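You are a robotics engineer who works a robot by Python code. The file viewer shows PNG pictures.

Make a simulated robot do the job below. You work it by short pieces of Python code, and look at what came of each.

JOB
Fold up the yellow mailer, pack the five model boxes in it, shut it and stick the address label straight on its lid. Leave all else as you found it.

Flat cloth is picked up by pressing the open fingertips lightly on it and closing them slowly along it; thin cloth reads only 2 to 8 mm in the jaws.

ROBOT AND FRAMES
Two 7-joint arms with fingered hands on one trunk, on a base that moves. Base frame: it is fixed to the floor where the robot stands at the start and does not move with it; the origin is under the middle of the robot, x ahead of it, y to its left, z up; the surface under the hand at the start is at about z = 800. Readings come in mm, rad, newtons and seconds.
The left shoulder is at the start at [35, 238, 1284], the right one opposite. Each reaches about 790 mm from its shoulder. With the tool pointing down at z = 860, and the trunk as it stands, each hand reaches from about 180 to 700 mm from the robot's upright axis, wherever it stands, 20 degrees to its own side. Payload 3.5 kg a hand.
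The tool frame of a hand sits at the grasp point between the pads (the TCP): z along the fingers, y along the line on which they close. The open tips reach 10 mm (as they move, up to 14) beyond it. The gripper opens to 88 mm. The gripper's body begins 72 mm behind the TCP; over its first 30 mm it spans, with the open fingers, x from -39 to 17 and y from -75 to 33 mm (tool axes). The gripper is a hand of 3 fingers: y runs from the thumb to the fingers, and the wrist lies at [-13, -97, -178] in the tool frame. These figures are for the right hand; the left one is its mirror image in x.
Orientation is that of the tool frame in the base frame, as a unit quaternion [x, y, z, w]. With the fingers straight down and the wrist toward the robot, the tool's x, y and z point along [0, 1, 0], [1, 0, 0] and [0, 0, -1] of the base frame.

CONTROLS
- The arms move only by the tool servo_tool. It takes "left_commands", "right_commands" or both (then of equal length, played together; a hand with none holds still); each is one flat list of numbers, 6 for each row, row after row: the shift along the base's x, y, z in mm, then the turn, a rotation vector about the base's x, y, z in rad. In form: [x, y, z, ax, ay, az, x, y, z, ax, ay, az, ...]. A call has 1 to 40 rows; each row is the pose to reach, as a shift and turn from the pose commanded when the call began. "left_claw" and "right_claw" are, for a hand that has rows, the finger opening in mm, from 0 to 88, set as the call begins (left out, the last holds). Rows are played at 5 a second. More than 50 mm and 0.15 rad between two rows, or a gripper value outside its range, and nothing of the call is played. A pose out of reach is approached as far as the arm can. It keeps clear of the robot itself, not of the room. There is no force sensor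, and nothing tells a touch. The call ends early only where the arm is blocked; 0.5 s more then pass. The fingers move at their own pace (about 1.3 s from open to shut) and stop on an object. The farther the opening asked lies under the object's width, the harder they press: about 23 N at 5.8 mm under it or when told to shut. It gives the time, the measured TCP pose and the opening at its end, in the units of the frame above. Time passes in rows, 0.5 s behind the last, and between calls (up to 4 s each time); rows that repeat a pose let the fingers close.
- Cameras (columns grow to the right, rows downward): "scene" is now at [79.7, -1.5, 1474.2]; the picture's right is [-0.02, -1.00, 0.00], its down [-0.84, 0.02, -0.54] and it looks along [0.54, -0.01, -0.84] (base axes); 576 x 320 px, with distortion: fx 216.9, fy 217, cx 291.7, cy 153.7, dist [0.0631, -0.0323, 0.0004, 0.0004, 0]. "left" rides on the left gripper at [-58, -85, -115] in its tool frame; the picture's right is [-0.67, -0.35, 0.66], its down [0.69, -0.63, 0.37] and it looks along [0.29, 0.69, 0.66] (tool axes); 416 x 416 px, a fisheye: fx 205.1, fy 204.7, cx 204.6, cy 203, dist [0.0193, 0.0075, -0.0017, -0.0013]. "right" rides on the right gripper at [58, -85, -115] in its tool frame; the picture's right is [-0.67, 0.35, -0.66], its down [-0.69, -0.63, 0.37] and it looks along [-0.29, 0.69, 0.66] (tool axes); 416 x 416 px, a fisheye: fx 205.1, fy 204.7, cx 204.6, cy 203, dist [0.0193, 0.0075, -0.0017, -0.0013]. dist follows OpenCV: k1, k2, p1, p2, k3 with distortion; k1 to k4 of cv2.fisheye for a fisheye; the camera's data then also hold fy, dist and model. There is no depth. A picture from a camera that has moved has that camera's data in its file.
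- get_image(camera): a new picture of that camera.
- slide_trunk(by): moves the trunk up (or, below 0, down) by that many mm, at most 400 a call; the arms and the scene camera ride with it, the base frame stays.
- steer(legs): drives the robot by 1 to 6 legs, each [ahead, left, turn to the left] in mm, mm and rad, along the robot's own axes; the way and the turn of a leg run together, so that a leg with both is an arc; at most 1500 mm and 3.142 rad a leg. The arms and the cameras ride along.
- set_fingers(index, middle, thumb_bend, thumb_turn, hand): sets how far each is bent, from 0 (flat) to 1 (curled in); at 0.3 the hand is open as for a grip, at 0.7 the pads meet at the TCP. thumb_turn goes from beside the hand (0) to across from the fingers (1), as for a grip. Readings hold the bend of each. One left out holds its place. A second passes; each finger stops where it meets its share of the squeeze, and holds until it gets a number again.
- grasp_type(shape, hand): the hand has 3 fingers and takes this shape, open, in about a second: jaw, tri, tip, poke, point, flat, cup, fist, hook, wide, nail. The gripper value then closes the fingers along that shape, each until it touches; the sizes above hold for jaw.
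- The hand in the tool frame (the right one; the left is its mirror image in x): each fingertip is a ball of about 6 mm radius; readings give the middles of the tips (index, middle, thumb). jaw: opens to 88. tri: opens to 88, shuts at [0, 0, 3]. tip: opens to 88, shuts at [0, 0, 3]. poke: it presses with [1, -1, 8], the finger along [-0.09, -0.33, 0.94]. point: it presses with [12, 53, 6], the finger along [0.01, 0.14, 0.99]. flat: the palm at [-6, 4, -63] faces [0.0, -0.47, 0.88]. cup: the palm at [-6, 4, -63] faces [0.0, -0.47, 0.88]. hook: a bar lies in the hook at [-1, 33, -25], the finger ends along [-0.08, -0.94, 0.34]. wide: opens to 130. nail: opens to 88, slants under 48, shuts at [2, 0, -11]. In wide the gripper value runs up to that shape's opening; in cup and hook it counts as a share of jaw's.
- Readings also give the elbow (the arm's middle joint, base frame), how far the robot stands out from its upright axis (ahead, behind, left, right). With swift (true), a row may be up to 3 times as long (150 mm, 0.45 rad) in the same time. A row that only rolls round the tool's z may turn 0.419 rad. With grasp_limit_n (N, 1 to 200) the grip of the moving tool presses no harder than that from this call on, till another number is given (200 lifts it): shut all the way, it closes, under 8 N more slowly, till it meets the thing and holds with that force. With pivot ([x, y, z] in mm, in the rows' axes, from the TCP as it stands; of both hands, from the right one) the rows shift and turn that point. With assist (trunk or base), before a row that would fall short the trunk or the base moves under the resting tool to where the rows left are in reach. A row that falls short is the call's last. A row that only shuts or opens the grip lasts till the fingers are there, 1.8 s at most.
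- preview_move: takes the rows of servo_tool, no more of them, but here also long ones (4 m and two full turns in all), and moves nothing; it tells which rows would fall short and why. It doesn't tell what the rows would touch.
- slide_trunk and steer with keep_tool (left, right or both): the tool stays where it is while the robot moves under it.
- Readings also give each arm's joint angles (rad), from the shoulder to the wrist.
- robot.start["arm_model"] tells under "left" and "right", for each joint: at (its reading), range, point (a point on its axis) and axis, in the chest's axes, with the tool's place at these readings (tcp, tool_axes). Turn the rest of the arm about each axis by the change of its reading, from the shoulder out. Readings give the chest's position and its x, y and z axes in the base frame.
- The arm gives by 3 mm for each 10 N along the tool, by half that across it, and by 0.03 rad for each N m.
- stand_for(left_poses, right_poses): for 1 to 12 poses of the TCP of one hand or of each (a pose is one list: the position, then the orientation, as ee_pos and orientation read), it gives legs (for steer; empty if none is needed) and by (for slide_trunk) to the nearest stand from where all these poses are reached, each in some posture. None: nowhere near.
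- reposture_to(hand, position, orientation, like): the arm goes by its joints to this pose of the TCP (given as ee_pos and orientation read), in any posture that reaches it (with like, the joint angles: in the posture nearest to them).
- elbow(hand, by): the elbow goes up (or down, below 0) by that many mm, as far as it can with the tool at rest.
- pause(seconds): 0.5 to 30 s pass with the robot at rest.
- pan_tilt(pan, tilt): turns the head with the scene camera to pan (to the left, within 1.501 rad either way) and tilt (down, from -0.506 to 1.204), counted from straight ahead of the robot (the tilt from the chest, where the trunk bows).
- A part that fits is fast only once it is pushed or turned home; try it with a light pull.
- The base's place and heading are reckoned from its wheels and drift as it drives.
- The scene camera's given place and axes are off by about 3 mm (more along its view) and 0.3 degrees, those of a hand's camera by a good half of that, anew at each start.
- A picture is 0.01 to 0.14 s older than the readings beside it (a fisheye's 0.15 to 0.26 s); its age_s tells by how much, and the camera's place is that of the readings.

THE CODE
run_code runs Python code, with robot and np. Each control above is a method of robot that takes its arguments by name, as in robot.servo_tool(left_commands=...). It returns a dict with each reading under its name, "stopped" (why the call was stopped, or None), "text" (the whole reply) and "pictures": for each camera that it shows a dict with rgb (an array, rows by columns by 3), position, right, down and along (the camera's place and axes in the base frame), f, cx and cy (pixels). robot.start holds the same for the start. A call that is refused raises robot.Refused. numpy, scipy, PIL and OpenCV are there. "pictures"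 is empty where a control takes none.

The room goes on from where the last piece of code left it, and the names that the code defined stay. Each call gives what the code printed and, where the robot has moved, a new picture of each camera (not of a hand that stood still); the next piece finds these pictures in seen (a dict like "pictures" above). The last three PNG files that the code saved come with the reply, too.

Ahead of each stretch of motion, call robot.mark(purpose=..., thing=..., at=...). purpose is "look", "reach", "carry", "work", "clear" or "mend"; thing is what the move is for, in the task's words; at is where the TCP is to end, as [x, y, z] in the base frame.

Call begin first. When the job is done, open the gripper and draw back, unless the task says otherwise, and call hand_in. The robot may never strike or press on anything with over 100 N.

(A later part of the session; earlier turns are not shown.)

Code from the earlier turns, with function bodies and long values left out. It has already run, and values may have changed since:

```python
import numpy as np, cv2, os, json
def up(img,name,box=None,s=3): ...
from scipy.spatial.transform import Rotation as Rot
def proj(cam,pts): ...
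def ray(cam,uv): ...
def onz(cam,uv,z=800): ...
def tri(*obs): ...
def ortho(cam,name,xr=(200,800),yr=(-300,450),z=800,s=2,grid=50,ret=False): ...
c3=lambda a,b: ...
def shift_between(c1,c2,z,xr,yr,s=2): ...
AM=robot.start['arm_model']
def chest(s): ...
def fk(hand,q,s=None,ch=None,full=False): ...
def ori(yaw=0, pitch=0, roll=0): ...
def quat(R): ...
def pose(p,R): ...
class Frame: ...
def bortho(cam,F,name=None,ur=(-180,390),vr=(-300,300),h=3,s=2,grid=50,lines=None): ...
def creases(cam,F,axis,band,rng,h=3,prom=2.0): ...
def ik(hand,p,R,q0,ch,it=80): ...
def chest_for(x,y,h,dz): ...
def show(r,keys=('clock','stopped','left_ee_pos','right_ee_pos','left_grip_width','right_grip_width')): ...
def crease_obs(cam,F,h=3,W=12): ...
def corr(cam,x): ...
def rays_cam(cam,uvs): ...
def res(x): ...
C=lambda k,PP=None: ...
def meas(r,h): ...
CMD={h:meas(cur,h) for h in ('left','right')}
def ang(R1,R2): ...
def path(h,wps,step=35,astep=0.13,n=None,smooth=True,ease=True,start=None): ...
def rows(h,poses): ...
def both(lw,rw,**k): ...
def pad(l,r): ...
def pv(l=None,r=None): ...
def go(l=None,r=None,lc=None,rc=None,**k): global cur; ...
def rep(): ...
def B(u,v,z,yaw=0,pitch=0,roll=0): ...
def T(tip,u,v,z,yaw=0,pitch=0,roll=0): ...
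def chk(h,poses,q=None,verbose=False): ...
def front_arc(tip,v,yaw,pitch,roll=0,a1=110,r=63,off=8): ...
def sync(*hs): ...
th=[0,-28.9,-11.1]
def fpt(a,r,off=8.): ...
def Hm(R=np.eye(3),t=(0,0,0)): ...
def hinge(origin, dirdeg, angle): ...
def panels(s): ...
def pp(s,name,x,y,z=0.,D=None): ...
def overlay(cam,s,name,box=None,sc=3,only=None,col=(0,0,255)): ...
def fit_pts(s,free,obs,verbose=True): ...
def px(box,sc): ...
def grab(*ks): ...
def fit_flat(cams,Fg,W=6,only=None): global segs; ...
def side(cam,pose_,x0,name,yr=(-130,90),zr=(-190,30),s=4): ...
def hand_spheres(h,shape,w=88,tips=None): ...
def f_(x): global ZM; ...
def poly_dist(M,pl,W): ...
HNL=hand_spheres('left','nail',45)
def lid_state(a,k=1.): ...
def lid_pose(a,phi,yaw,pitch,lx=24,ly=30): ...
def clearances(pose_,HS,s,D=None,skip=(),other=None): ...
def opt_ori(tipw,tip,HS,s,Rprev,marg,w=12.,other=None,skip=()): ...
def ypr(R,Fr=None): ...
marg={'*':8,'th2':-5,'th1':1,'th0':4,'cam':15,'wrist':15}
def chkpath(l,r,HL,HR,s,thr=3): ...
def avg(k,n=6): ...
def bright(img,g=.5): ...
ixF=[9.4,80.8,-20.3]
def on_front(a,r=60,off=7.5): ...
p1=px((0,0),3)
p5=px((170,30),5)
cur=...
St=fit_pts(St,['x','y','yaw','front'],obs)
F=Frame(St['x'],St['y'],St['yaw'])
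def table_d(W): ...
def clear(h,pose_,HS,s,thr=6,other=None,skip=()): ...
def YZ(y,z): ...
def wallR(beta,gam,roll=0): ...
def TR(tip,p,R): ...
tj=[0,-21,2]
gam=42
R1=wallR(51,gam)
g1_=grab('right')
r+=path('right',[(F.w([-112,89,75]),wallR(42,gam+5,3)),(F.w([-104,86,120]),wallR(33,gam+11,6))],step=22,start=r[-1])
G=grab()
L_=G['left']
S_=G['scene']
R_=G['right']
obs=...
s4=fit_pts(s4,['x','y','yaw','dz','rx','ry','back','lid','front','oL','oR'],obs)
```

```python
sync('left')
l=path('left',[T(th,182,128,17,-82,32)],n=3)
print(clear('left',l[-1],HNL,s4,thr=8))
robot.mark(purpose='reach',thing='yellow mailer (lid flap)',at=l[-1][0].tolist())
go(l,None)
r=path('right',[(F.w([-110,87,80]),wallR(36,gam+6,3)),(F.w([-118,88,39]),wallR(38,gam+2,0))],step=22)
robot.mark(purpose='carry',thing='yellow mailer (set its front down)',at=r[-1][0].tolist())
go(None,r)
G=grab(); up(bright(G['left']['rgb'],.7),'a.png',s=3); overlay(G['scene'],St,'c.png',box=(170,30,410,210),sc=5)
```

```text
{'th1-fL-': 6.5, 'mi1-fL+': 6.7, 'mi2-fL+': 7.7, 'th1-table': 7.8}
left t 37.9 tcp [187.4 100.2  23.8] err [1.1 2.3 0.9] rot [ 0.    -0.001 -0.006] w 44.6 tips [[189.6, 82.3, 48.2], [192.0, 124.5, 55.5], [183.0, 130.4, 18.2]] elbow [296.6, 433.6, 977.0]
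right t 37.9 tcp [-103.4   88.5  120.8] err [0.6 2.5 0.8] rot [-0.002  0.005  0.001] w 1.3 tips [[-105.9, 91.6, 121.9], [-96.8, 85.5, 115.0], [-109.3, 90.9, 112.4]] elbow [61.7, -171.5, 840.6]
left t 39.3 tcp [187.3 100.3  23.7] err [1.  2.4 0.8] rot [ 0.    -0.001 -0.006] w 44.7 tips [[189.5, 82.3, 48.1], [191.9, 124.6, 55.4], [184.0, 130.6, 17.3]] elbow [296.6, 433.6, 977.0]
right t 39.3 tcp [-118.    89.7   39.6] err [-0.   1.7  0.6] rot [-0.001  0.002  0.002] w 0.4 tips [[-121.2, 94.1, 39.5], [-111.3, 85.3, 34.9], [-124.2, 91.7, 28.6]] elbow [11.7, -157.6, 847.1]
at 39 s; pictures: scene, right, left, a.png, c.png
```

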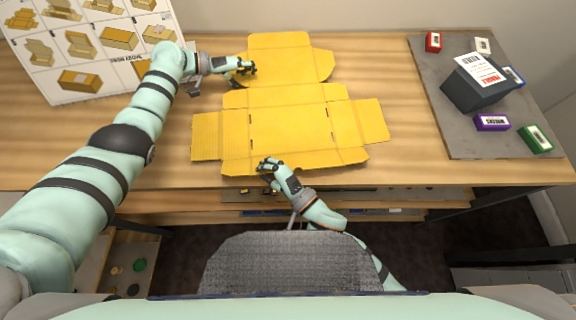

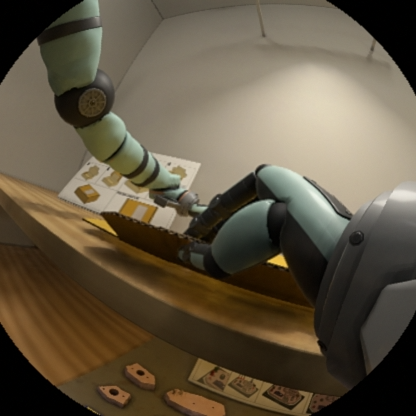

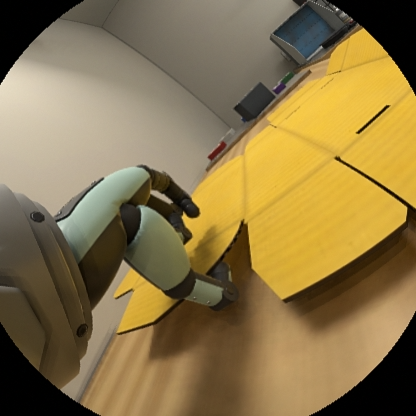

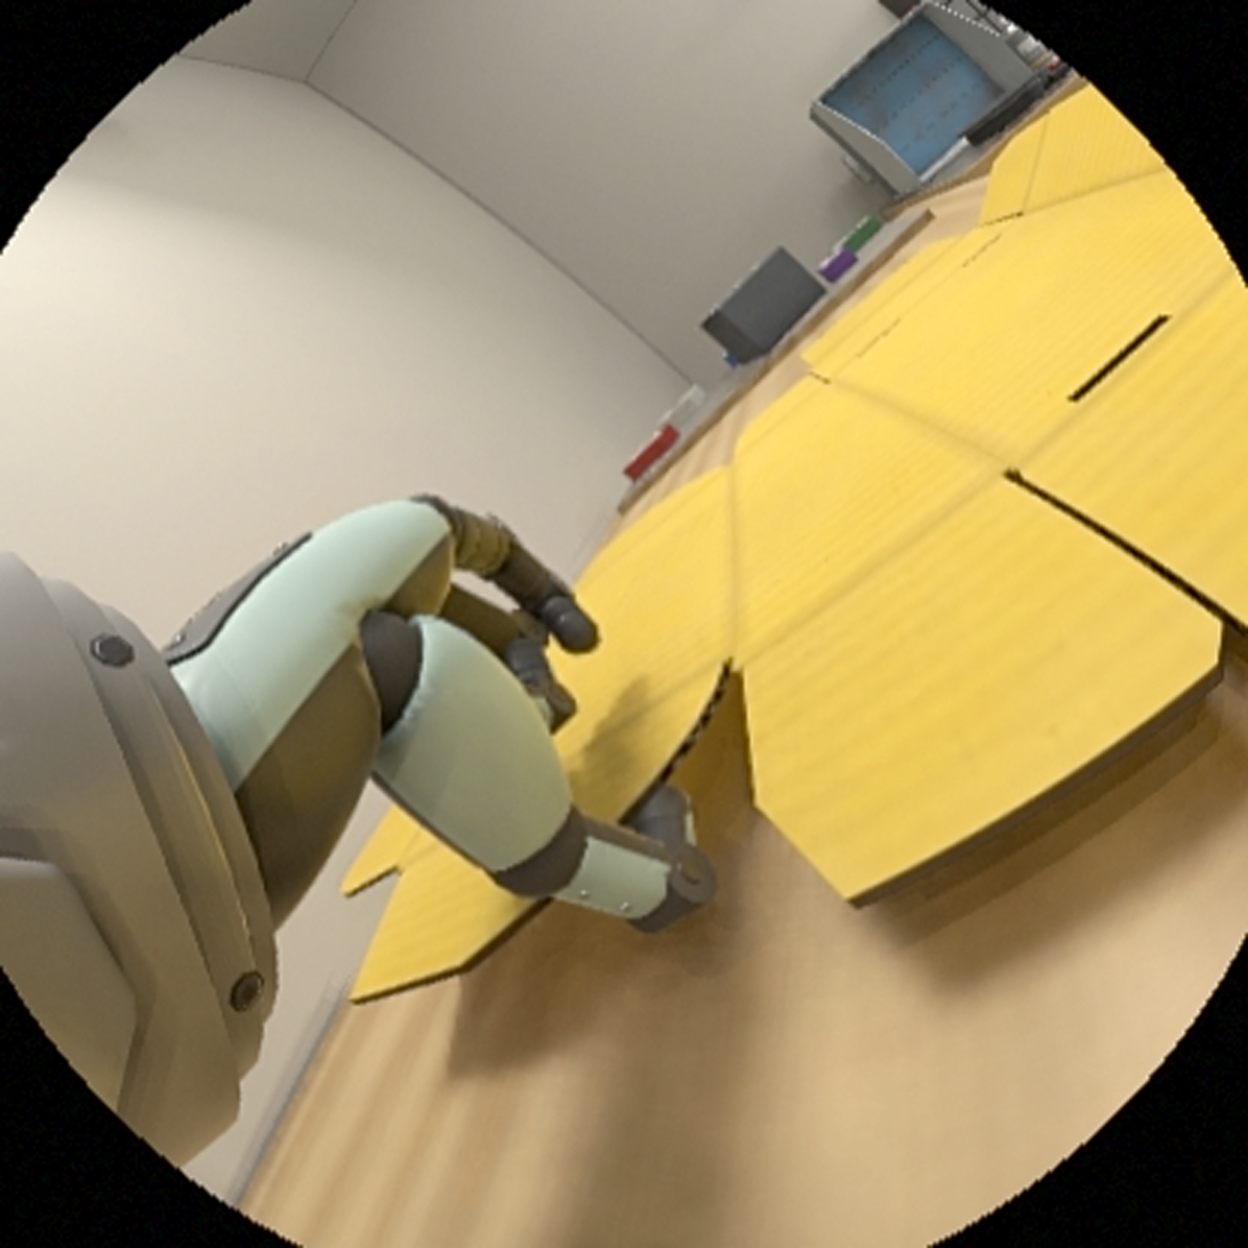

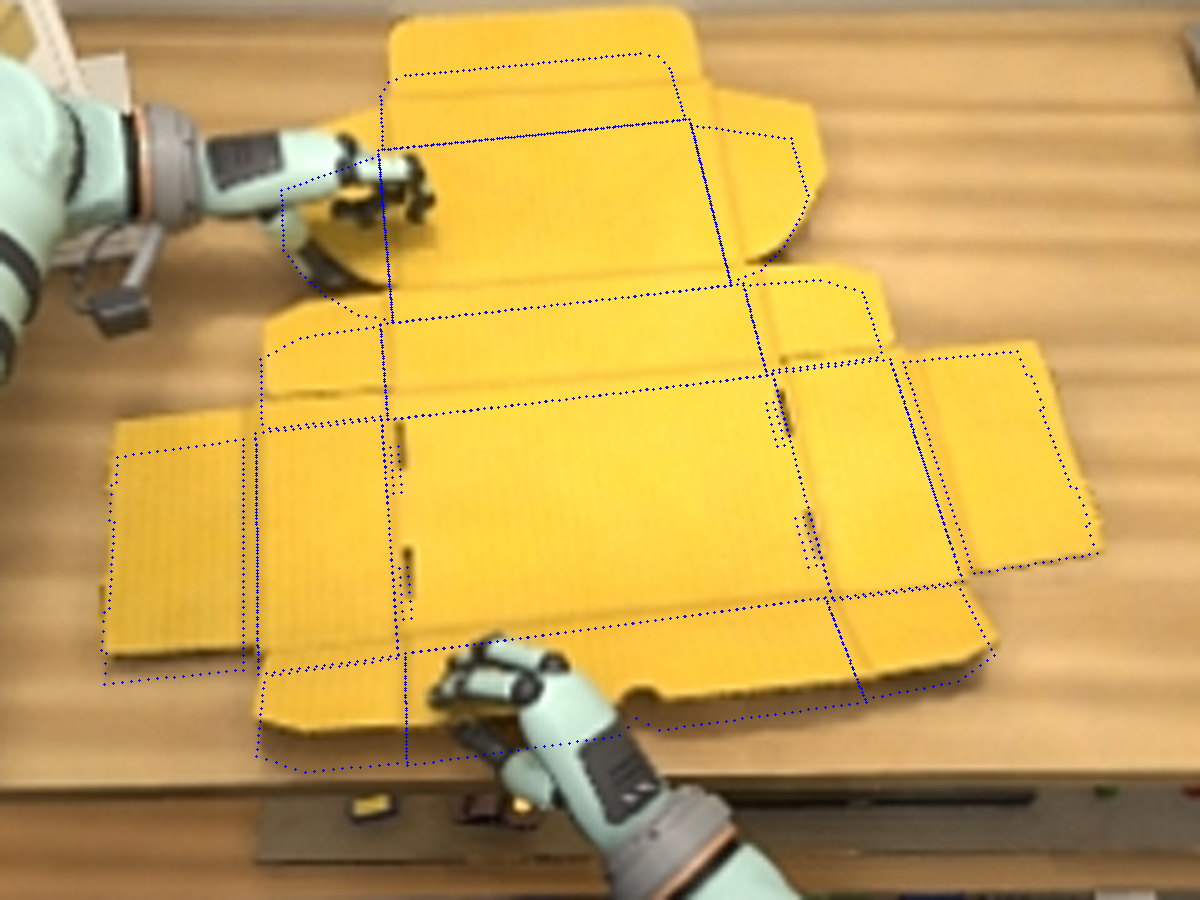

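```python
L_=G['left']; S_=G['scene']; R_=G['right']
obs=[(S_,p5(106,655),'iL',70.5,71.5,1.5),(S_,p5(116,421),'iL',70.5,-71.5,1.5),(S_,p5(1102,550),'iR',70.5,-71.5,1.5),(S_,p5(1032,340),'iR',70.5,71.5,1.5),(S_,p5(812,105),'fR',65,121,1.5),(S_,p5(401,446),'base',40.7,112.1,1.5),(S_,p5(408,572),'base',-40.7,112.1,1.5),(S_,p5(782,410),'base',40.7,-112.1,1.5),(S_,p5(254,716),'eFL',73,55,1.5),(S_,p5(999,640),'eFR',73,-55,1.5),(S_,p5(263,326),'eBL',73,-55,1.5),(S_,p5(711,78),'lid',150,-107,1.5),
(L_,p1(851,901),'eBL',73,-55,1.5),(L_,p1(757,802),'eBL',49,-68.5,1.5),(L_,p1(350,998),'fL',65,-121,1.5),(L_,p1(464,966),'fL',65,-68,1.5),(L_,p1(728,660),'fL',0,-2,1.5),(L_,p1(1119,358),'base',40.7,112.1,1.5),(L_,p1(1011,474),'base',78.3,116,1.5),(L_,p1(1219,662),'eBL',73,-7,1.5)]
s4.update(dz=8,rx=1,ry=-5,front=35)
s4=fit_pts(s4,['x','y','yaw','dz','rx','ry','back','lid','front','oL','oR','fL'],obs)
def local(s,name,h,i):
    p,R=meas(cur,h); return (np.linalg.inv(panels(s)[name][0])@np.r_[p+R@np.array(cur[h+'_fingertips'][i]),1])[:3].round(1)
print('thumb on flap',local(s4,'fL','left',2)); print(clear('left',meas(cur,'left'),HNL,s4,thr=8))
overlay(L_,s4,'a.png',sc=3)
```

```text
{'x': 475.5, 'y': 148.7, 'yaw': 11.5, 'dz': 4.8, 'rx': 2.4, 'ry': -1.7, 'back': 2.8, 'lid': 2.6, 'front': 27.7, 'oL': -0.4, 'oR': 3.2, 'fL': -2.3} res px [0.5 1.  1.2 0.7 0.6 0.9 1.  1.1 0.5 1.  0.9 0.3 1.1 3.  0.7 1.8 1.3 0.8
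 1.  0.4]
thumb on flap [ 34.7 -26.   -4.8]
{'th2-fL-': -4.0, 'th1-fL-': 4.4}
at 39 s; pictures: a.png
```

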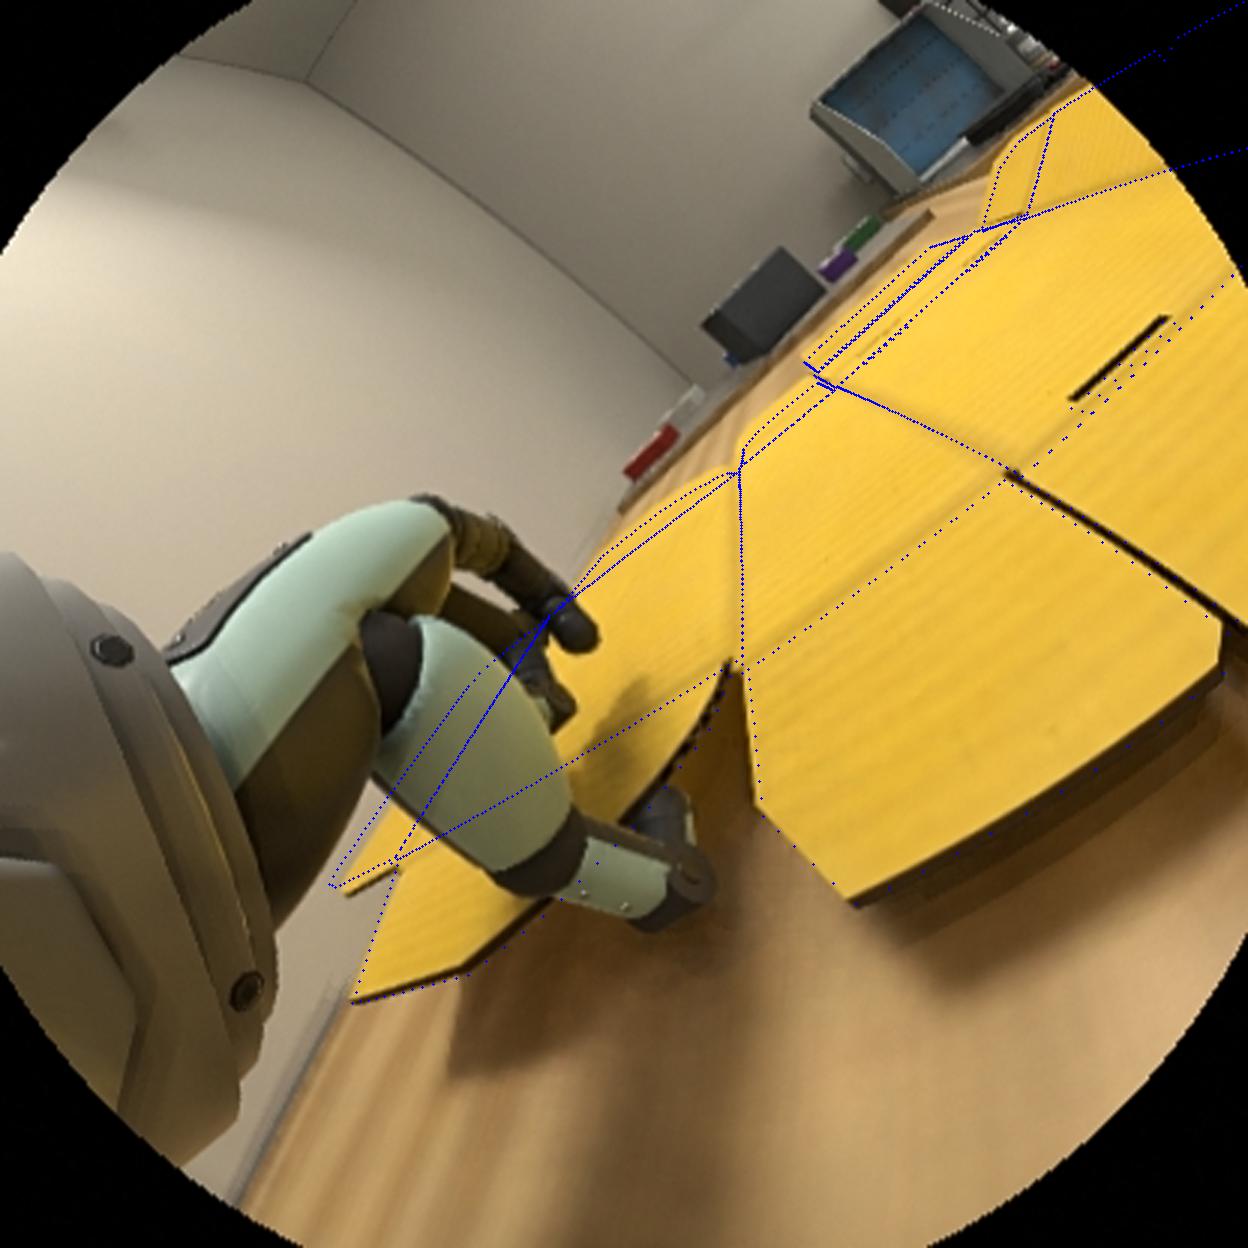

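```python
F=Frame(s4['x'],s4['y'],s4['yaw']); rep()
tgt=F.l(pp(s4,'fL',24,-31,-4.8)); print(tgt)
e=F.R.T@(meas(cur,'left')[0]-CMD['left'][0])
l=path('left',[T(th,tgt[0]-.7,tgt[1]-1.5,17,-84,41)],n=3)
print(clear('left',l[-1],HNL,s4,thr=8))
robot.mark(purpose='reach',thing='yellow mailer (lid flap)',at=l[-1][0].tolist())
go(l,None)
p0,Rg=CMD['right']; zt=Rg[:,2]
r=[(p0+[0,0,-1],Rg),(p0+[0,0,-3]-3*zt,Rg)]
rw=[(p0-24*zt+F.R@np.array([-14,0,0]),Rg),(p0-25*zt+F.R@np.array([-10,-25,45]),F.ori(38,32,0)),T(ixF,-45,35,135,25,12,-4)]
r+=path('right',rw,start=r[-1])
chkpath(None,r,HNL,hand_spheres('right','jaw',40),s4,thr=2)
t=pv(None,r)
if 'short' not in t:
    robot.mark(purpose='clear',thing='yellow mailer (front wall)',at=r[-1][0].tolist())
    go(None,r,rc=40)
    cur=robot.grasp_type(shape='flat',hand='right'); rep(); print(cur['right_fingertips'])
    G=grab(); overlay(G['left'],s4,'a.png',sc=3); overlay(G['scene'],s4,'c.png',box=(170,30,410,210),sc=5)
```

```text
left t 39.3 tcp [179.8 111.1  23.7] err [1.  2.4 0.8] rot [ 0.    -0.    -0.006] w 44.7 tips [[182.4, 93.2, 48.1], [183.9, 135.5, 55.4], [175.9, 141.4, 17.3]] elbow [296.6, 433.6, 977.0]
right t 39.3 tcp [-125.2   94.3   39.6] err [-0.1  1.7  0.6] rot [-0.001  0.002  0.002] w 0.4 tips [[-128.5, 98.6, 39.5], [-118.4, 90.0, 34.9], [-131.5, 96.2, 28.6]] elbow [11.7, -157.6, 847.1]
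[180.75523056 130.64375425  17.8196657 ]
{'th1-fL-': -4.2, 'th2-fL-': -2.7, 'th1-table': 5.0, 'th0-fL+': 6.3, 'th2-table': 7.0}
left t 40.5 tcp [182.2 104.9  27.3] err [-0.9  4.7 -0.3] rot [0.046 0.006 0.019] w 43.8 tips [[183.9, 89.7, 53.6], [186.7, 132.5, 56.2], [179.3, 134.4, 17.5]] elbow [321.8, 417.9, 1016.5]
right t 40.5 tcp [-125.3   93.9   39.6] err [-0.1  1.3  0.6] rot [0.001 0.004 0.001] w 0.4 tips [[-128.3, 96.8, 39.0], [-118.5, 89.6, 34.8], [-131.6, 95.8, 28.6]] elbow [13.1, -153.6, 846.7]
preview: every row is in reach
right fingertips at the last pose, as now bent (base frame): [[368.0, 123.0, 898.0], [378.0, 114.0, 898.0], [363.0, 114.0, 896.0]]
left t 45.8 tcp [182.7 105.   27.3] err [-0.4  4.8 -0.3] rot [0.046 0.006 0.019] w 44.9 tips [[184.4, 89.8, 53.6], [187.2, 132.6, 56.2], [178.5, 134.9, 18.4]] elbow [321.6, 415.4, 1017.5]
right t 45.8 tcp [-106.9   -7.2  100. ] err [0.8 0.2 0.9] rot [ 0.     0.002 -0.002] w 39.8 tips [[-85.6, 8.4, 102.0], [-80.4, -3.9, 103.0], [-130.2, -19.1, 91.9]] elbow [183.7, -143.2, 856.1]
left t 46.7 tcp [182.7 104.9  27.1] err [-0.4  4.7 -0.5] rot [0.046 0.006 0.019] w 45.0 tips [[184.4, 89.7, 53.4], [187.2, 132.5, 56.0], [178.5, 134.0, 17.4]] elbow [324.0, 414.6, 1016.6]
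right t 46.7 tcp [-106.9   -7.3  100. ] err [0.9 0.1 0.9] rot [-0.001  0.004 -0.002] w 80.9 tips [[-44.6, 34.9, 133.5], [-32.0, 19.2, 128.9], [-93.4, 47.6, 142.7]] elbow [183.7, -143.2, 856.1]
[[9.8, 79.7, -18.4], [-9.4, 83.2, -11.6], [41.1, 43.9, -37.5]]
at 47 s; pictures: scene, right, left, a.png, c.png
```

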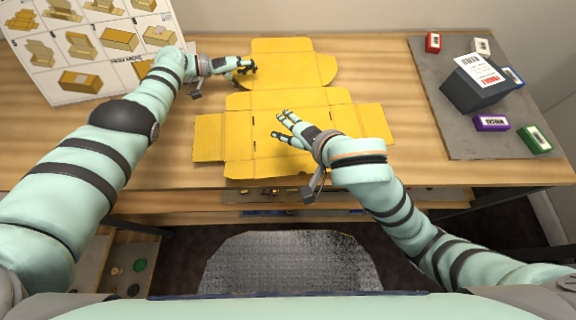

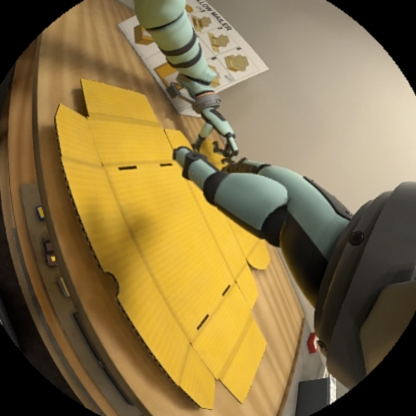

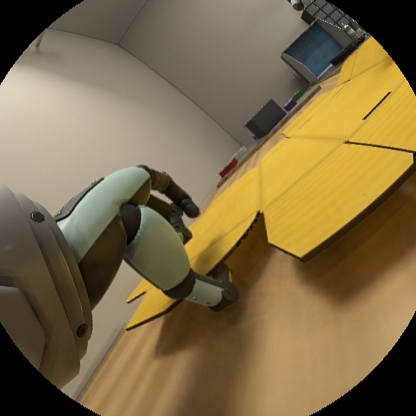

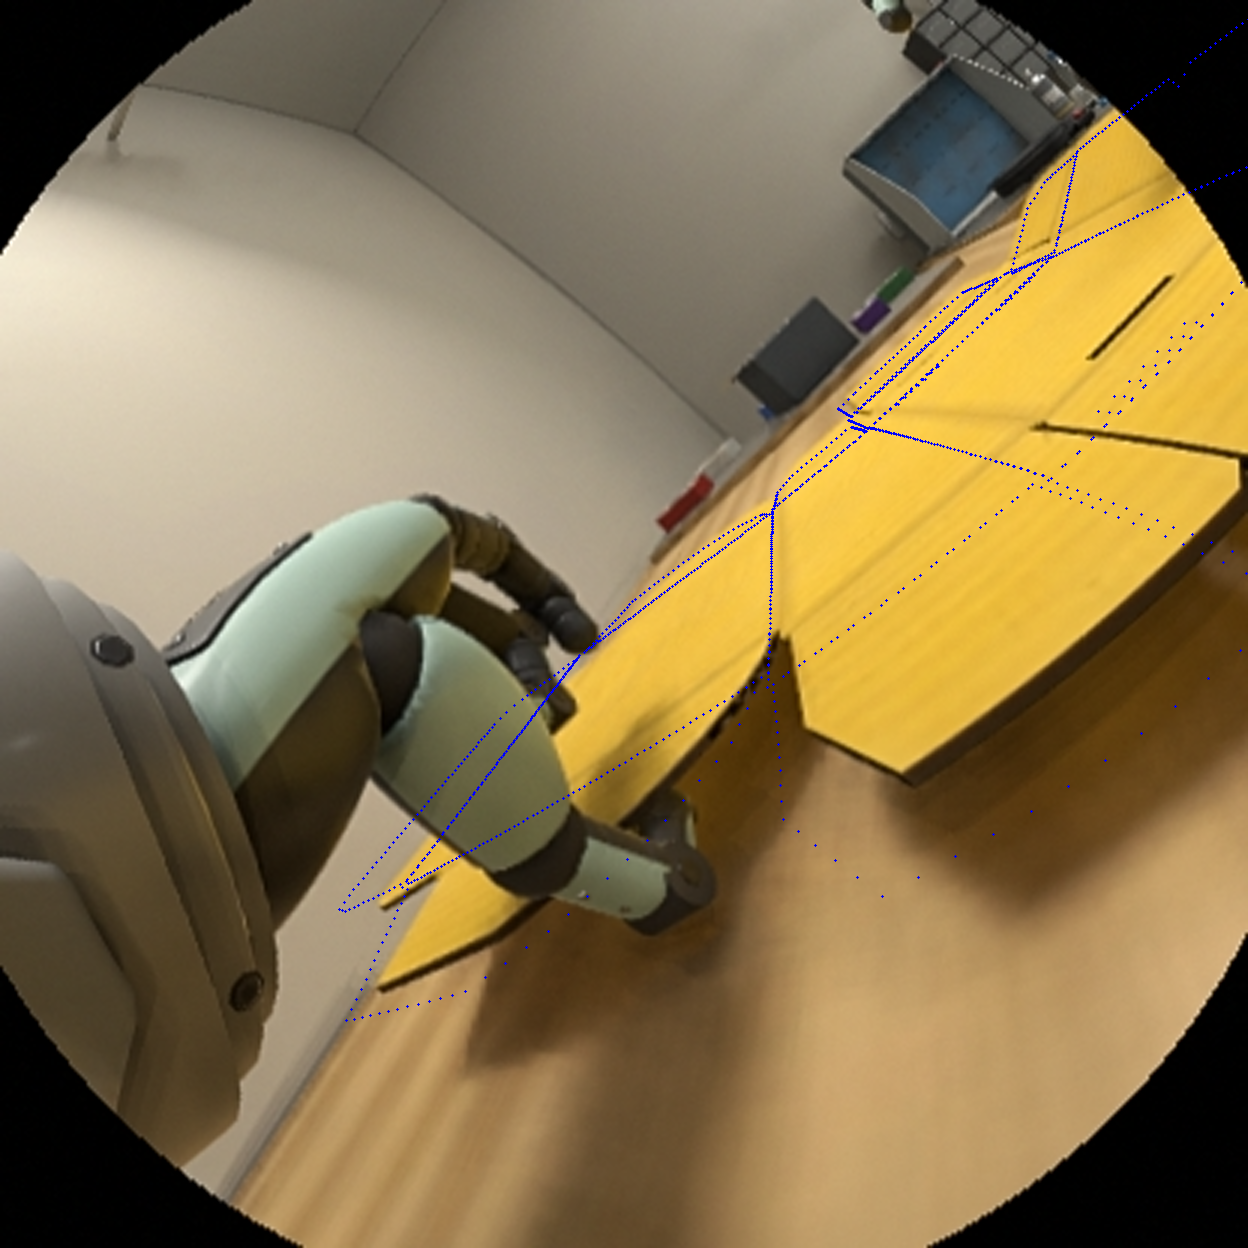

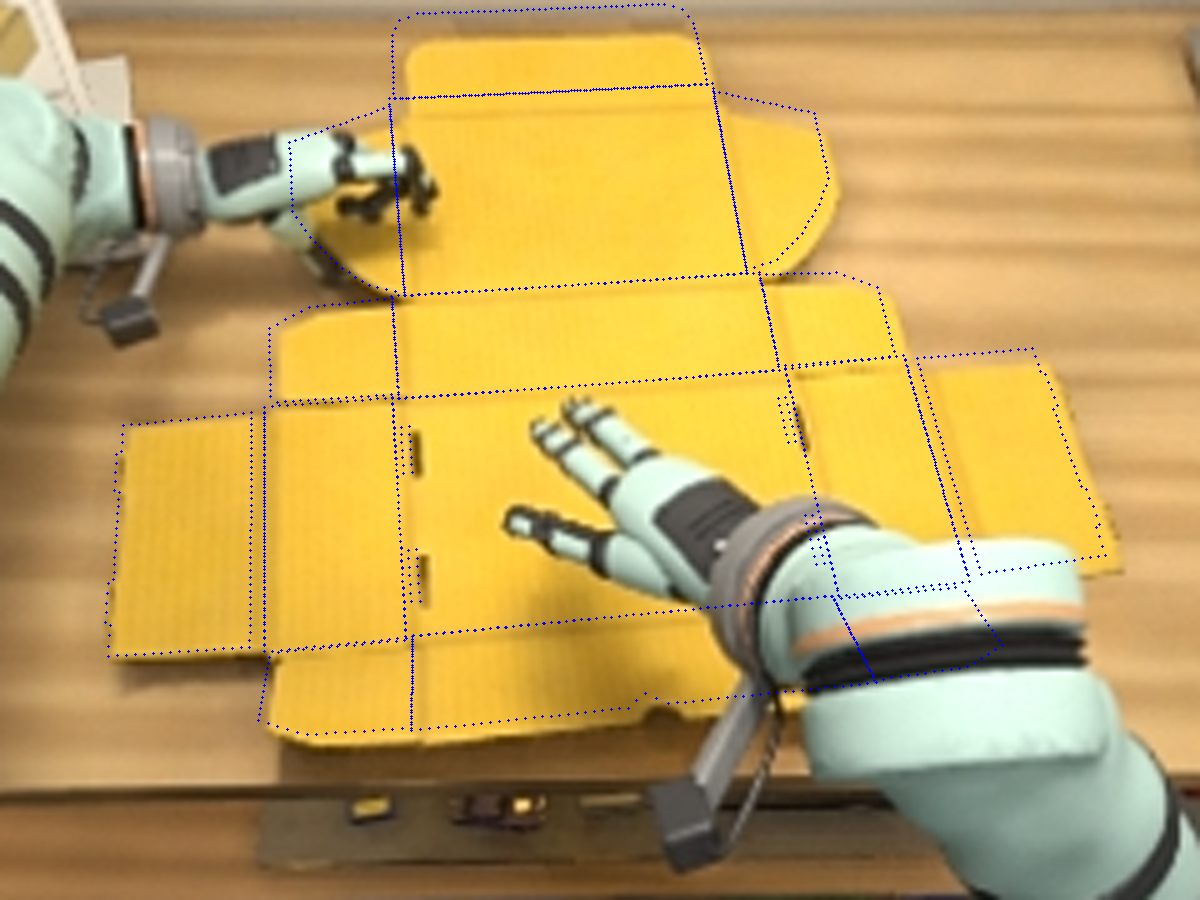

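```python
print(cur['left_joint angles'],AM['left']['range'])
p_,R_m,pts,ax=fk('left',cur['left_joint angles'],s=cur,full=True); print(np.round(pts,0), p_.round(1), cur['left_ee_pos'])
print(cur['text'][:600])
up(G['right']['rgb'],'a.png',box=(140,0,290,170),s=7); up(G['scene']['rgb'],'b.png',box=(40,0,280,170),s=6)
```

```text
[1.141, 0.33, -0.065, 0.272, 2.227, -1.593, -1.344] [[-1.15192, 2.96706], [-0.40143, 2.56563], [-2.56563, 2.56563], [0.03491, 2.51327], [-2.86234, 2.86234], [-2.86234, 2.86234], [-3.00197, 3.00197]]
[[  44.  291. 1141.]
 [  58.  357. 1149.]
 [ 132.  377. 1102.]
 [ 323.  418. 1016.]
 [ 400.  440.  964.]
 [ 584.  469.  908.]
 [ 601.  418.  894.]] [631.7 288.2 828.9] [633.6, 288.0, 827.1]
clock: 46.7
left_ee_pos: [633.6, 288.0, 827.1]
left_orientation: [0.932, 0.153, 0.053, 0.324]
left_grip_width: 45.0
left_shape: nail
left_bend: [0.57, 0.93, 0.38, 1.0]
left_fingertips: [[-0.2, 28.3, -11.1], [7.9, -3.1, -39.3], [-0.5, -29.1, -10.6]]
left_joint angles: [1.141, 0.33, -0.065, 0.272, 2.227, -1.593, -1.344]
left_elbow: [324.0, 414.6, 1016.6]
right_ee_pos: [372.3, 120.2, 900.0]
right_orientation: [0.445, 0.889, 0.076, 0.077]
right_grip_width: 80.9
right_shape: flat
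right_bend: [0.02, 0.05, 0.33, 0.09]
right_fingertips: [[9.8, 79.7, -18.4], [-9.4, 83.2, -11.6], [41.1, 43.9, -37.5]]
ri
at 47 s; pictures: a.png, b.png
```

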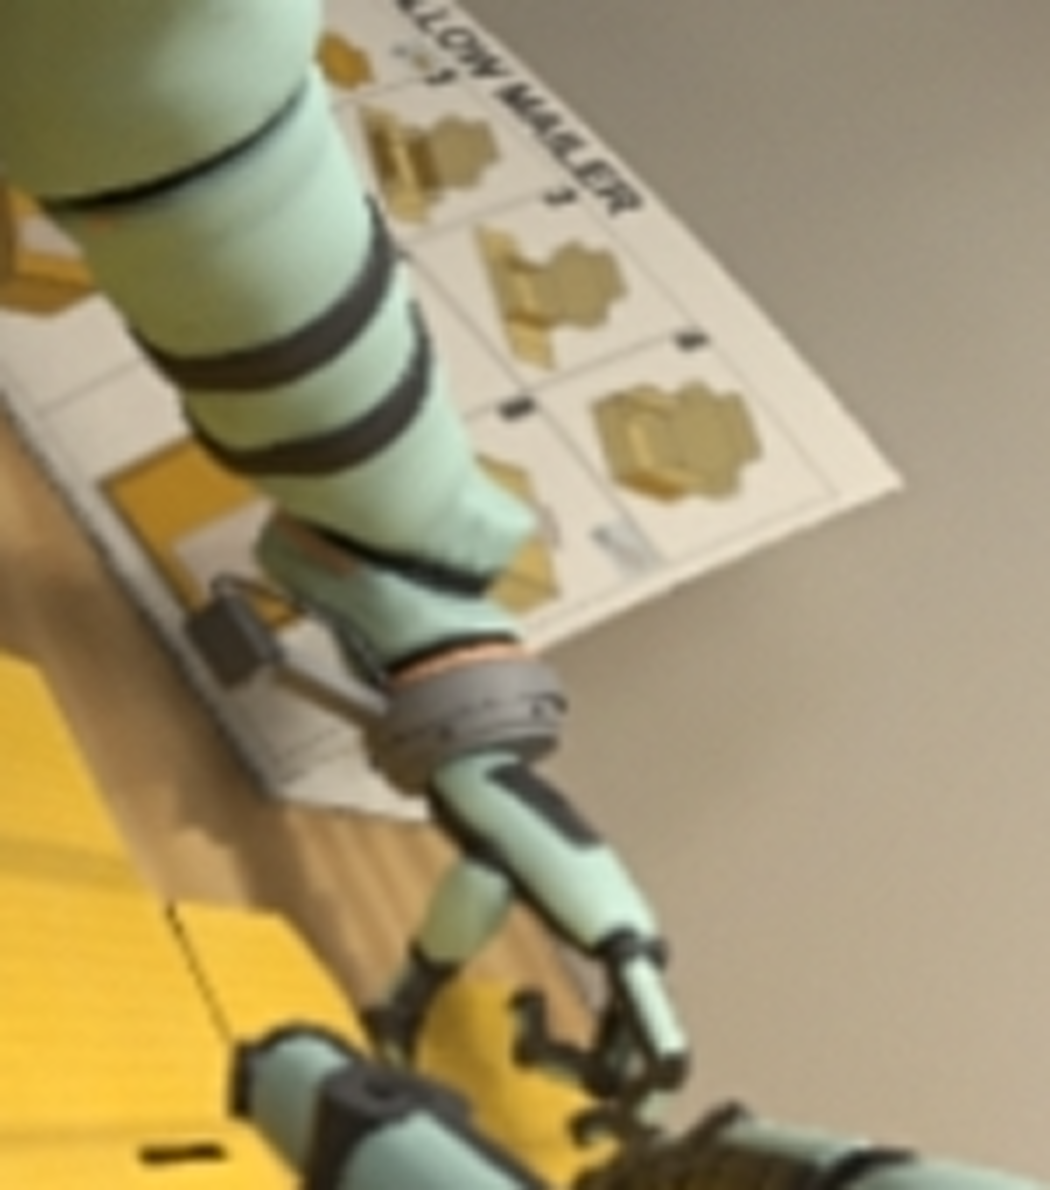

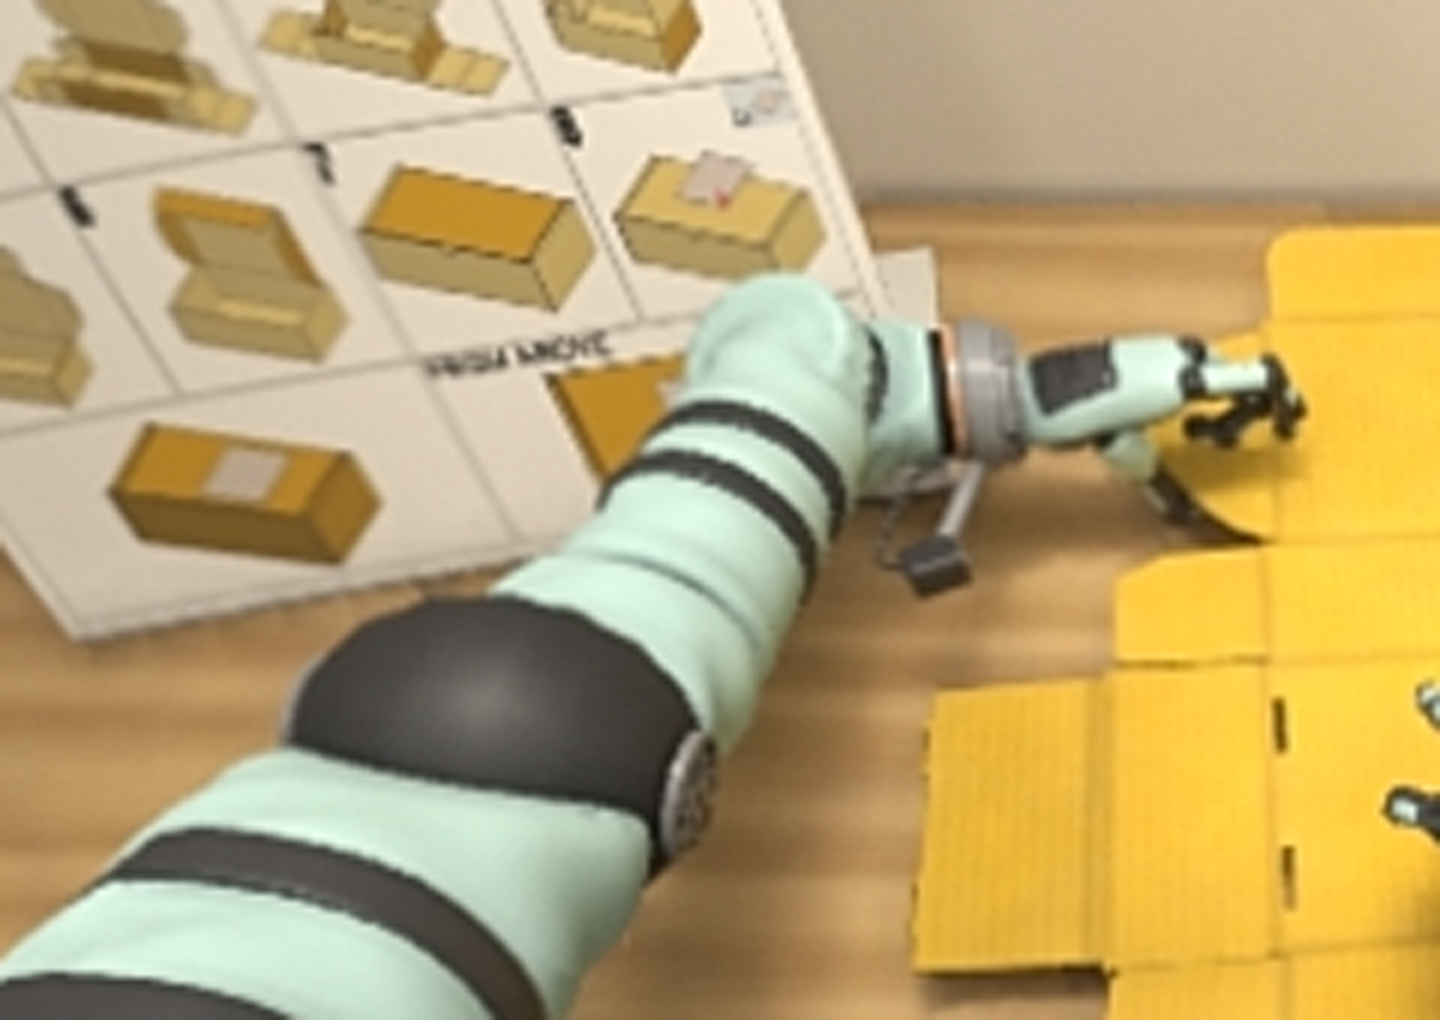

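```python
L_=G['left']; S_=G['scene']; R_=G['right']
obs=[(S_,p5(111,660),'iL',70.5,71.5,1.5),(S_,p5(123,425),'iL',70.5,-71.5,1.5),(S_,p5(1122,571),'iR',70.5,-71.5,1.5),(S_,p5(1047,361),'iR',70.5,71.5,1.5),(S_,p5(822,131),'fR',65,121,1.5),(S_,p5(415,453),'base',40.7,112.1,1.5),(S_,p5(424,580),'base',-40.7,112.1,1.5),(S_,p5(279,331),'eBL',73,-55,1.5),(S_,p5(425,743),'front',73.3,-114.7,1.5),
(L_,p1(906,772),'eBL',73,-55,1.5),(L_,p1(805,727),'eBL',49,-68.5,1.5),(L_,p1(378,988),'fL',65,-121,1.5),(L_,p1(493,939),'fL',65,-68,1.5),(L_,p1(777,632),'fL',0,-2,1.5),(L_,p1(1130,317),'base',40.7,112.1,1.5),(L_,p1(1040,427),'base',78.3,116,1.5),(R_,(127.5,168),'base',-40.7,112.1,1.5),(R_,(203.5,321.5),'base',-40.7,-112.1,1.5),(R_,(226,291),'base',40.7,-112.1,1.5)]
s4=fit_pts(s4,['x','y','yaw','dz','rx','ry','back','lid','front','oL','oR','fL'],obs)
print('thumb on flap',local(s4,'fL','left',2))
F=Frame(s4['x'],s4['y'],s4['yaw']); rep()
mid=cur['right_fingertips'][1]; ixF=cur['right_fingertips'][0]
print(np.round([F.l(T(mid,25,25,9,15,9,ro)[0]+T(mid,25,25,9,15,9,ro)[1]@np.array(t)) for ro in (-8,-14) for t in cur['right_fingertips']],1))
```

```text
{'x': 467.4, 'y': 139.7, 'yaw': 11.3, 'dz': 8.6, 'rx': 3.6, 'ry': 0.0, 'back': 3.5, 'lid': 0.2, 'front': 23.4, 'oL': 0.1, 'oR': 2.8, 'fL': -1.0} res px [0.5 1.3 0.6 0.7 1.  0.7 0.3 0.2 0.  0.1 1.3 0.8 0.4 1.7 2.4 0.4 0.7 1.8
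 0.5]
thumb on flap [ 35.3 -37.7  -7.8]
left t 46.7 tcp [192.  112.9  27.1] err [-0.4  4.7 -0.5] rot [0.046 0.006 0.019] w 45.0 tips [[193.7, 97.7, 53.4], [196.4, 140.5, 56.0], [187.7, 142.0, 17.4]] elbow [324.0, 414.6, 1016.6]
right t 46.7 tcp [-97.1  -0.5 100. ] err [0.9 0.1 0.9] rot [-0.001  0.004 -0.002] w 80.9 tips [[-35.0, 42.0, 133.5], [-22.4, 26.3, 128.9], [-83.9, 54.4, 142.7]] elbow [183.7, -143.2, 856.1]
[[ 15.5  43.   12.4]
 [ 25.   25.    9. ]
 [-30.1  64.8  21.2]
 [ 15.4  43.3  10.3]
 [ 25.   25.    9. ]
 [-30.3  65.8  15.6]]
at 47 s; pictures: none, as the robot has not moved
```

```python
St=dict(s4); St.update(dz=0,rx=0,ry=0,oL=0,oR=0,fL=0,back=8,lid=0,front=22)
sync('right')
hold=T(mid,24,26,-1.0,16,7,-12)
r=path('right',[T(mid,18,26,45,17,8,-11),T(mid,24,26,14,16,7,-12)]); r+=path('right',[hold],n=3,start=r[-1],ease=False)
t=pv(None,r)
if 'short' not in t:
    robot.mark(purpose='reach',thing='yellow mailer (hold the base)',at=r[-1][0].tolist())
    go(None,r); print(cur['right_fingertips'])
    G=grab(); overlay(G['left'],St,'a.png',sc=3); overlay(G['scene'],St,'c.png',box=(170,30,410,210),sc=5)
```

```text
preview: every row is in reach
right fingertips at the last pose, as now bent (base frame): [[472.0, 187.0, 802.0], [486.0, 172.0, 799.0], [423.0, 199.0, 810.0]]
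left t 48.8 tcp [191.4 112.8  26.9] err [-1.   4.6 -0.7] rot [0.046 0.006 0.019] w 45.1 tips [[193.2, 97.6, 53.2], [195.8, 140.4, 55.8], [187.2, 141.9, 17.2]] elbow [323.8, 415.7, 1014.3]
right t 48.8 tcp [-55.4   9.4 -22.5] err [-0.1  1.2  1.6] rot [ 0.007 -0.015 -0.005] w 0.0 tips [[16.2, 45.8, 8.3], [29.5, 29.6, 9.9], [-27.5, 61.1, 15.6]] elbow [188.2, -154.5, 857.7]
[[9.3, 82.6, -22.2], [-9.8, 90.6, -18.6], [33.6, 46.7, -39.9]]
at 49 s; pictures: scene, right, a.png, c.png
```

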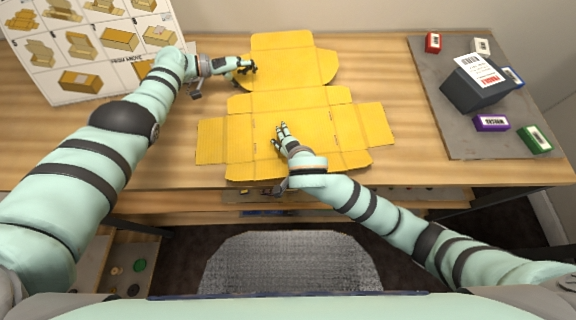

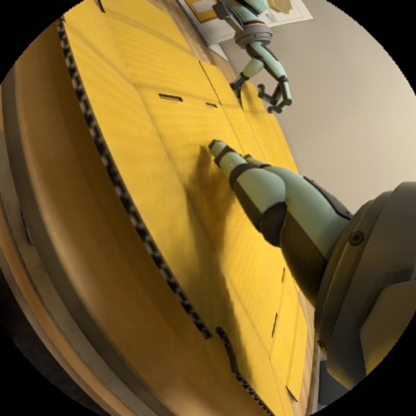

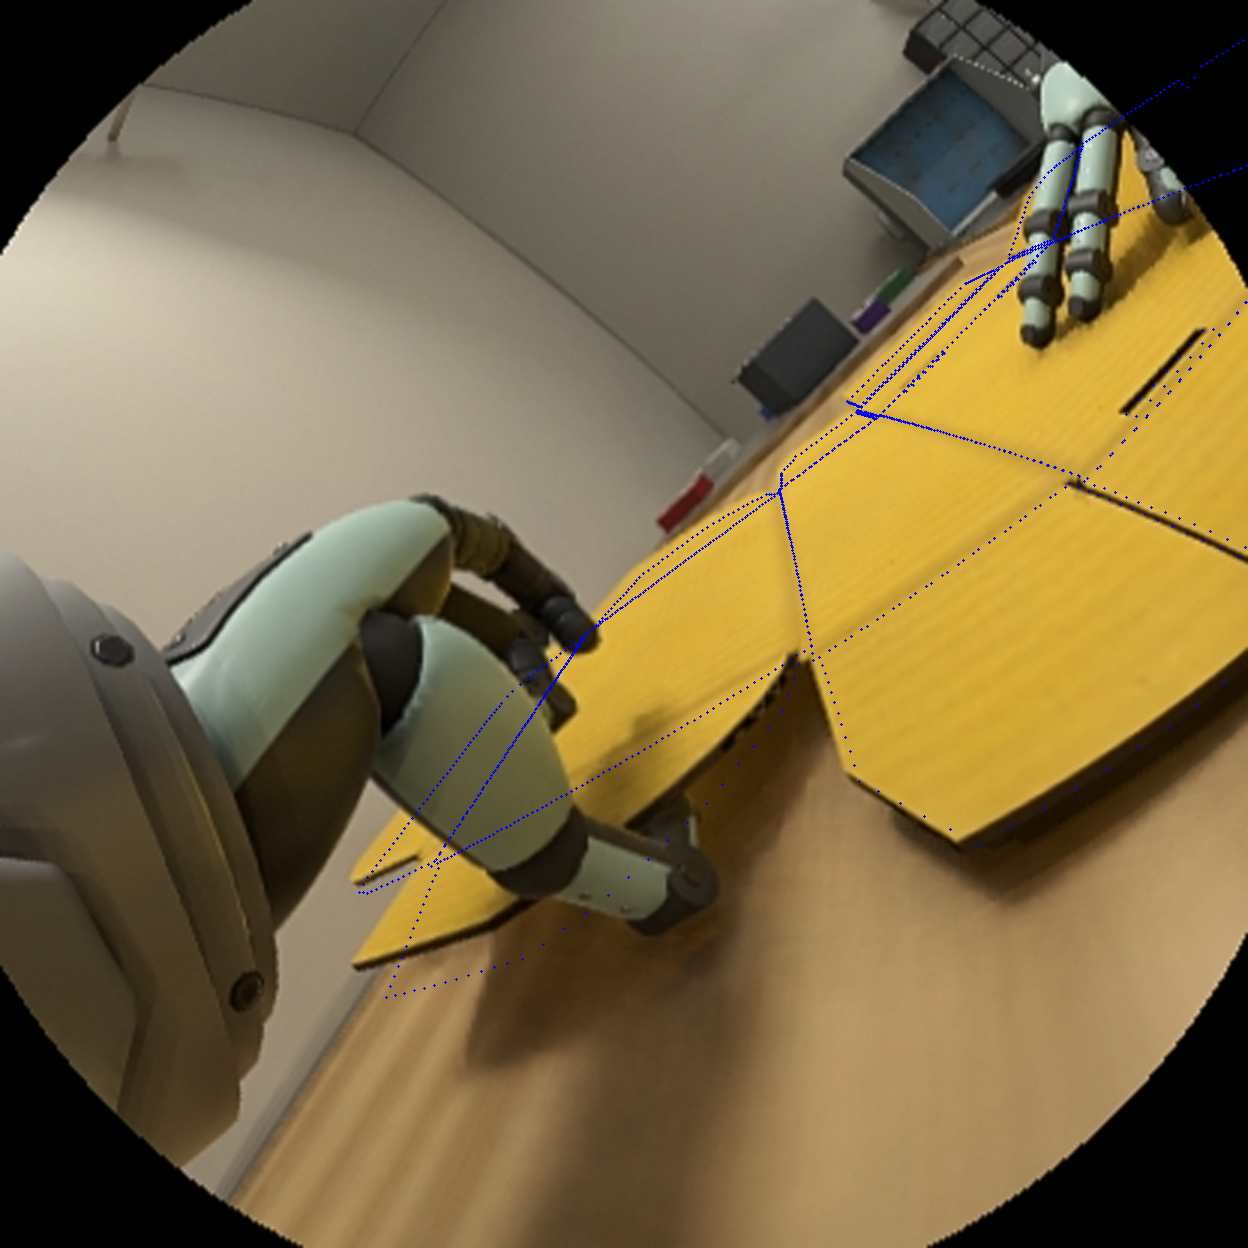

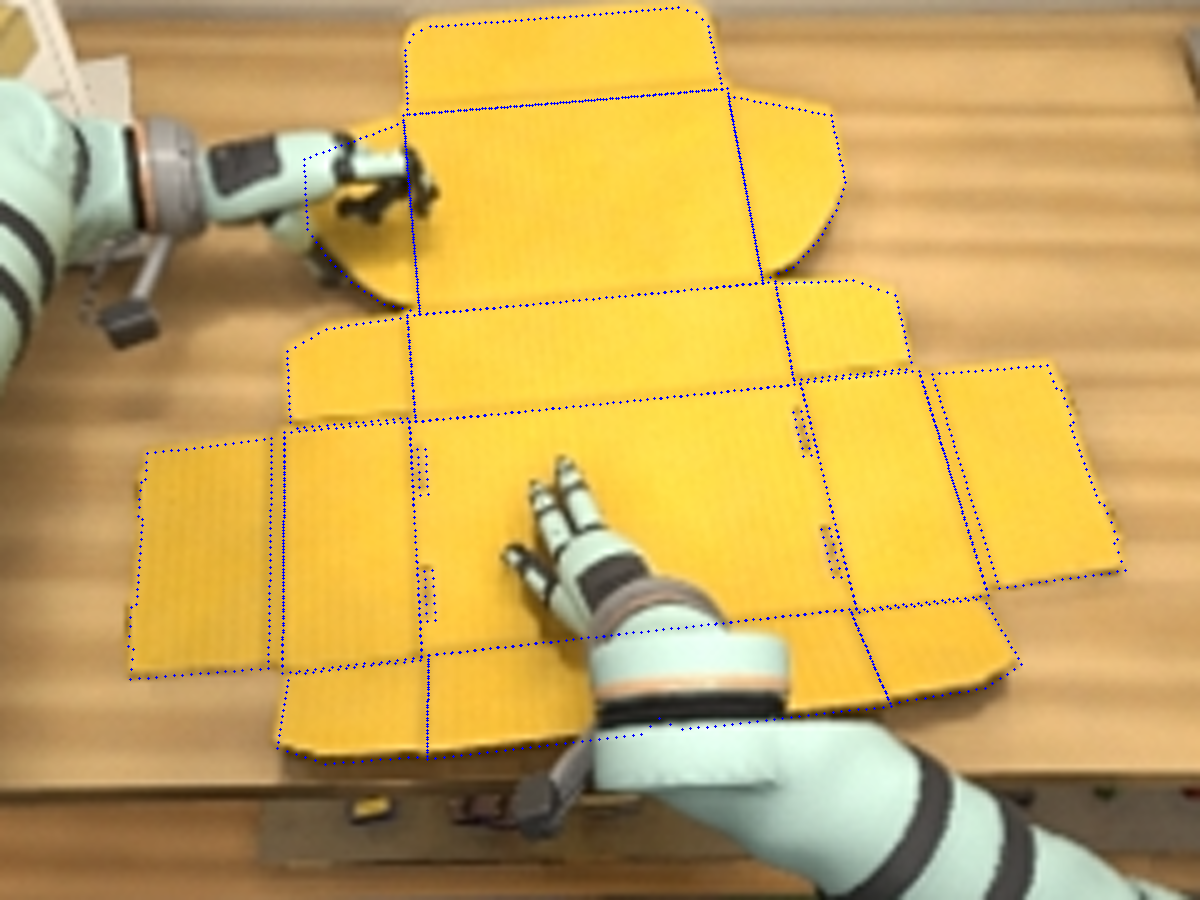

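```python
St.update(x=468.2,y=140.0,yaw=11.2); F=Frame(St['x'],St['y'],St['yaw'])
HF=hand_spheres('right','flat',tips=cur['right_fingertips'])
hold=(CMD['right'][0]+[0,0,-4],CMD['right'][1]); holdm=meas(cur,'right')
def lid_state(a,fl=20,ld=10):
    s=dict(St); e=min(1,(a+5)/55.); s.update(back=a,lid=e*(ld-5*np.cos(np.radians(a))),fL=4+e*(fl-4)); return s
def lid_plan(As,**k):
    out=[]
    for a in As:
        s=lid_state(a,**k); lx=np.interp(a,[8,40],[33,25]); ly=np.interp(a,[8,40],[37,32]); tipw=pp(s,'fL',lx,-ly,-7.8)
        yaw=np.interp(a,[0,50,133],[-76,-84,-100]); pitch=np.interp(a,[0,40,133],[33,40,65]); phi=a*0.72
        Rg=F.R@Rot.from_euler('y',-phi,degrees=True).as_matrix()@ori(yaw,pitch)
        po=opt_ori(tipw,th,HNL,s,Rg,marg,w=25,other=(holdm,HF)); out.append(po)
        print(a,F.l(tipw).round(0),'dev',round(np.degrees(ang(po[1],Rg))),clear('left',po,HNL,s,thr=4,other=(holdm,HF)))
    return out
LP=lid_plan([12,20,30,40,50,60,70])
l=path('left',LP,step=16,astep=.11); print(len(l))
E,Q,PT=chk('left',l); print(E.round(1),Q[:,3].round(2))
r=path('right',[hold],n=2)
t=pv(l,r)
if 'short' not in t:
    robot.mark(purpose='work',thing='yellow mailer (back wall)',at=l[-1][0].tolist())
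    go(l,r)
    G=grab(); s5=lid_state(70); overlay(G['left'],s5,'a.png',sc=3); overlay(G['right'],s5,'b.png',sc=3); overlay(G['scene'],s5,'c.png',box=(170,0,410,200),sc=5)
```

```text
12 [184. 140.  23.] dev 0 {'th2-fL-': -0.4, 'th1-fL-': 1.4}
20 [178. 138.  38.] dev 0 {'th2-fL-': -0.4, 'th1-fL-': 1.6}
30 [168. 136.  56.] dev 0 {'th2-fL-': -0.4, 'th1-fL-': 1.5}
40 [155. 133.  71.] dev 0 {'th2-fL-': -0.5, 'th1-fL-': 1.9}
50 [140. 133.  85.] dev 0 {'th2-fL-': -0.5, 'th1-fL-': 3.6}
60 [124. 133.  95.] dev 0 {'th2-fL-': -0.5}
70 [107. 133. 102.] dev 0 {'th2-fL-': -0.5}
11
[0.2 0.1 0.1 0.  0.  0.  0.  0.  0.  0.  0.1] [0.27 0.72 0.87 0.99 1.09 1.18 1.26 1.32 1.38 1.43 1.46]
preview: every row is in reach
left fingertips at the last pose, as now bent (base frame): [[521.0, 250.0, 930.0], [518.0, 293.0, 934.0], [543.0, 295.0, 903.0]]
right fingertips at the last pose, as now bent (base frame): [[474.0, 188.0, 801.0], [491.0, 175.0, 803.0], [429.0, 195.0, 808.0]]
left t 51.5 tcp [ 93.3 110.6 111.4] err [-3.5  5.  -0. ] rot [0.01  0.006 0.042] w 44.4 tips [[72.0, 98.9, 129.7], [77.9, 141.4, 132.2], [100.4, 139.0, 100.9]] elbow [181.7, 441.9, 882.1]
right t 51.5 tcp [-55.3  10.1 -24.8] err [0.8 2.2 3.3] rot [ 0.012 -0.031 -0.002] w 80.8 tips [[14.9, 46.1, 5.4], [27.7, 29.6, 5.6], [-28.2, 61.8, 14.0]] elbow [187.6, -156.6, 854.6]
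at 51 s; pictures: scene, right, left, a.png, b.png, c.png
```

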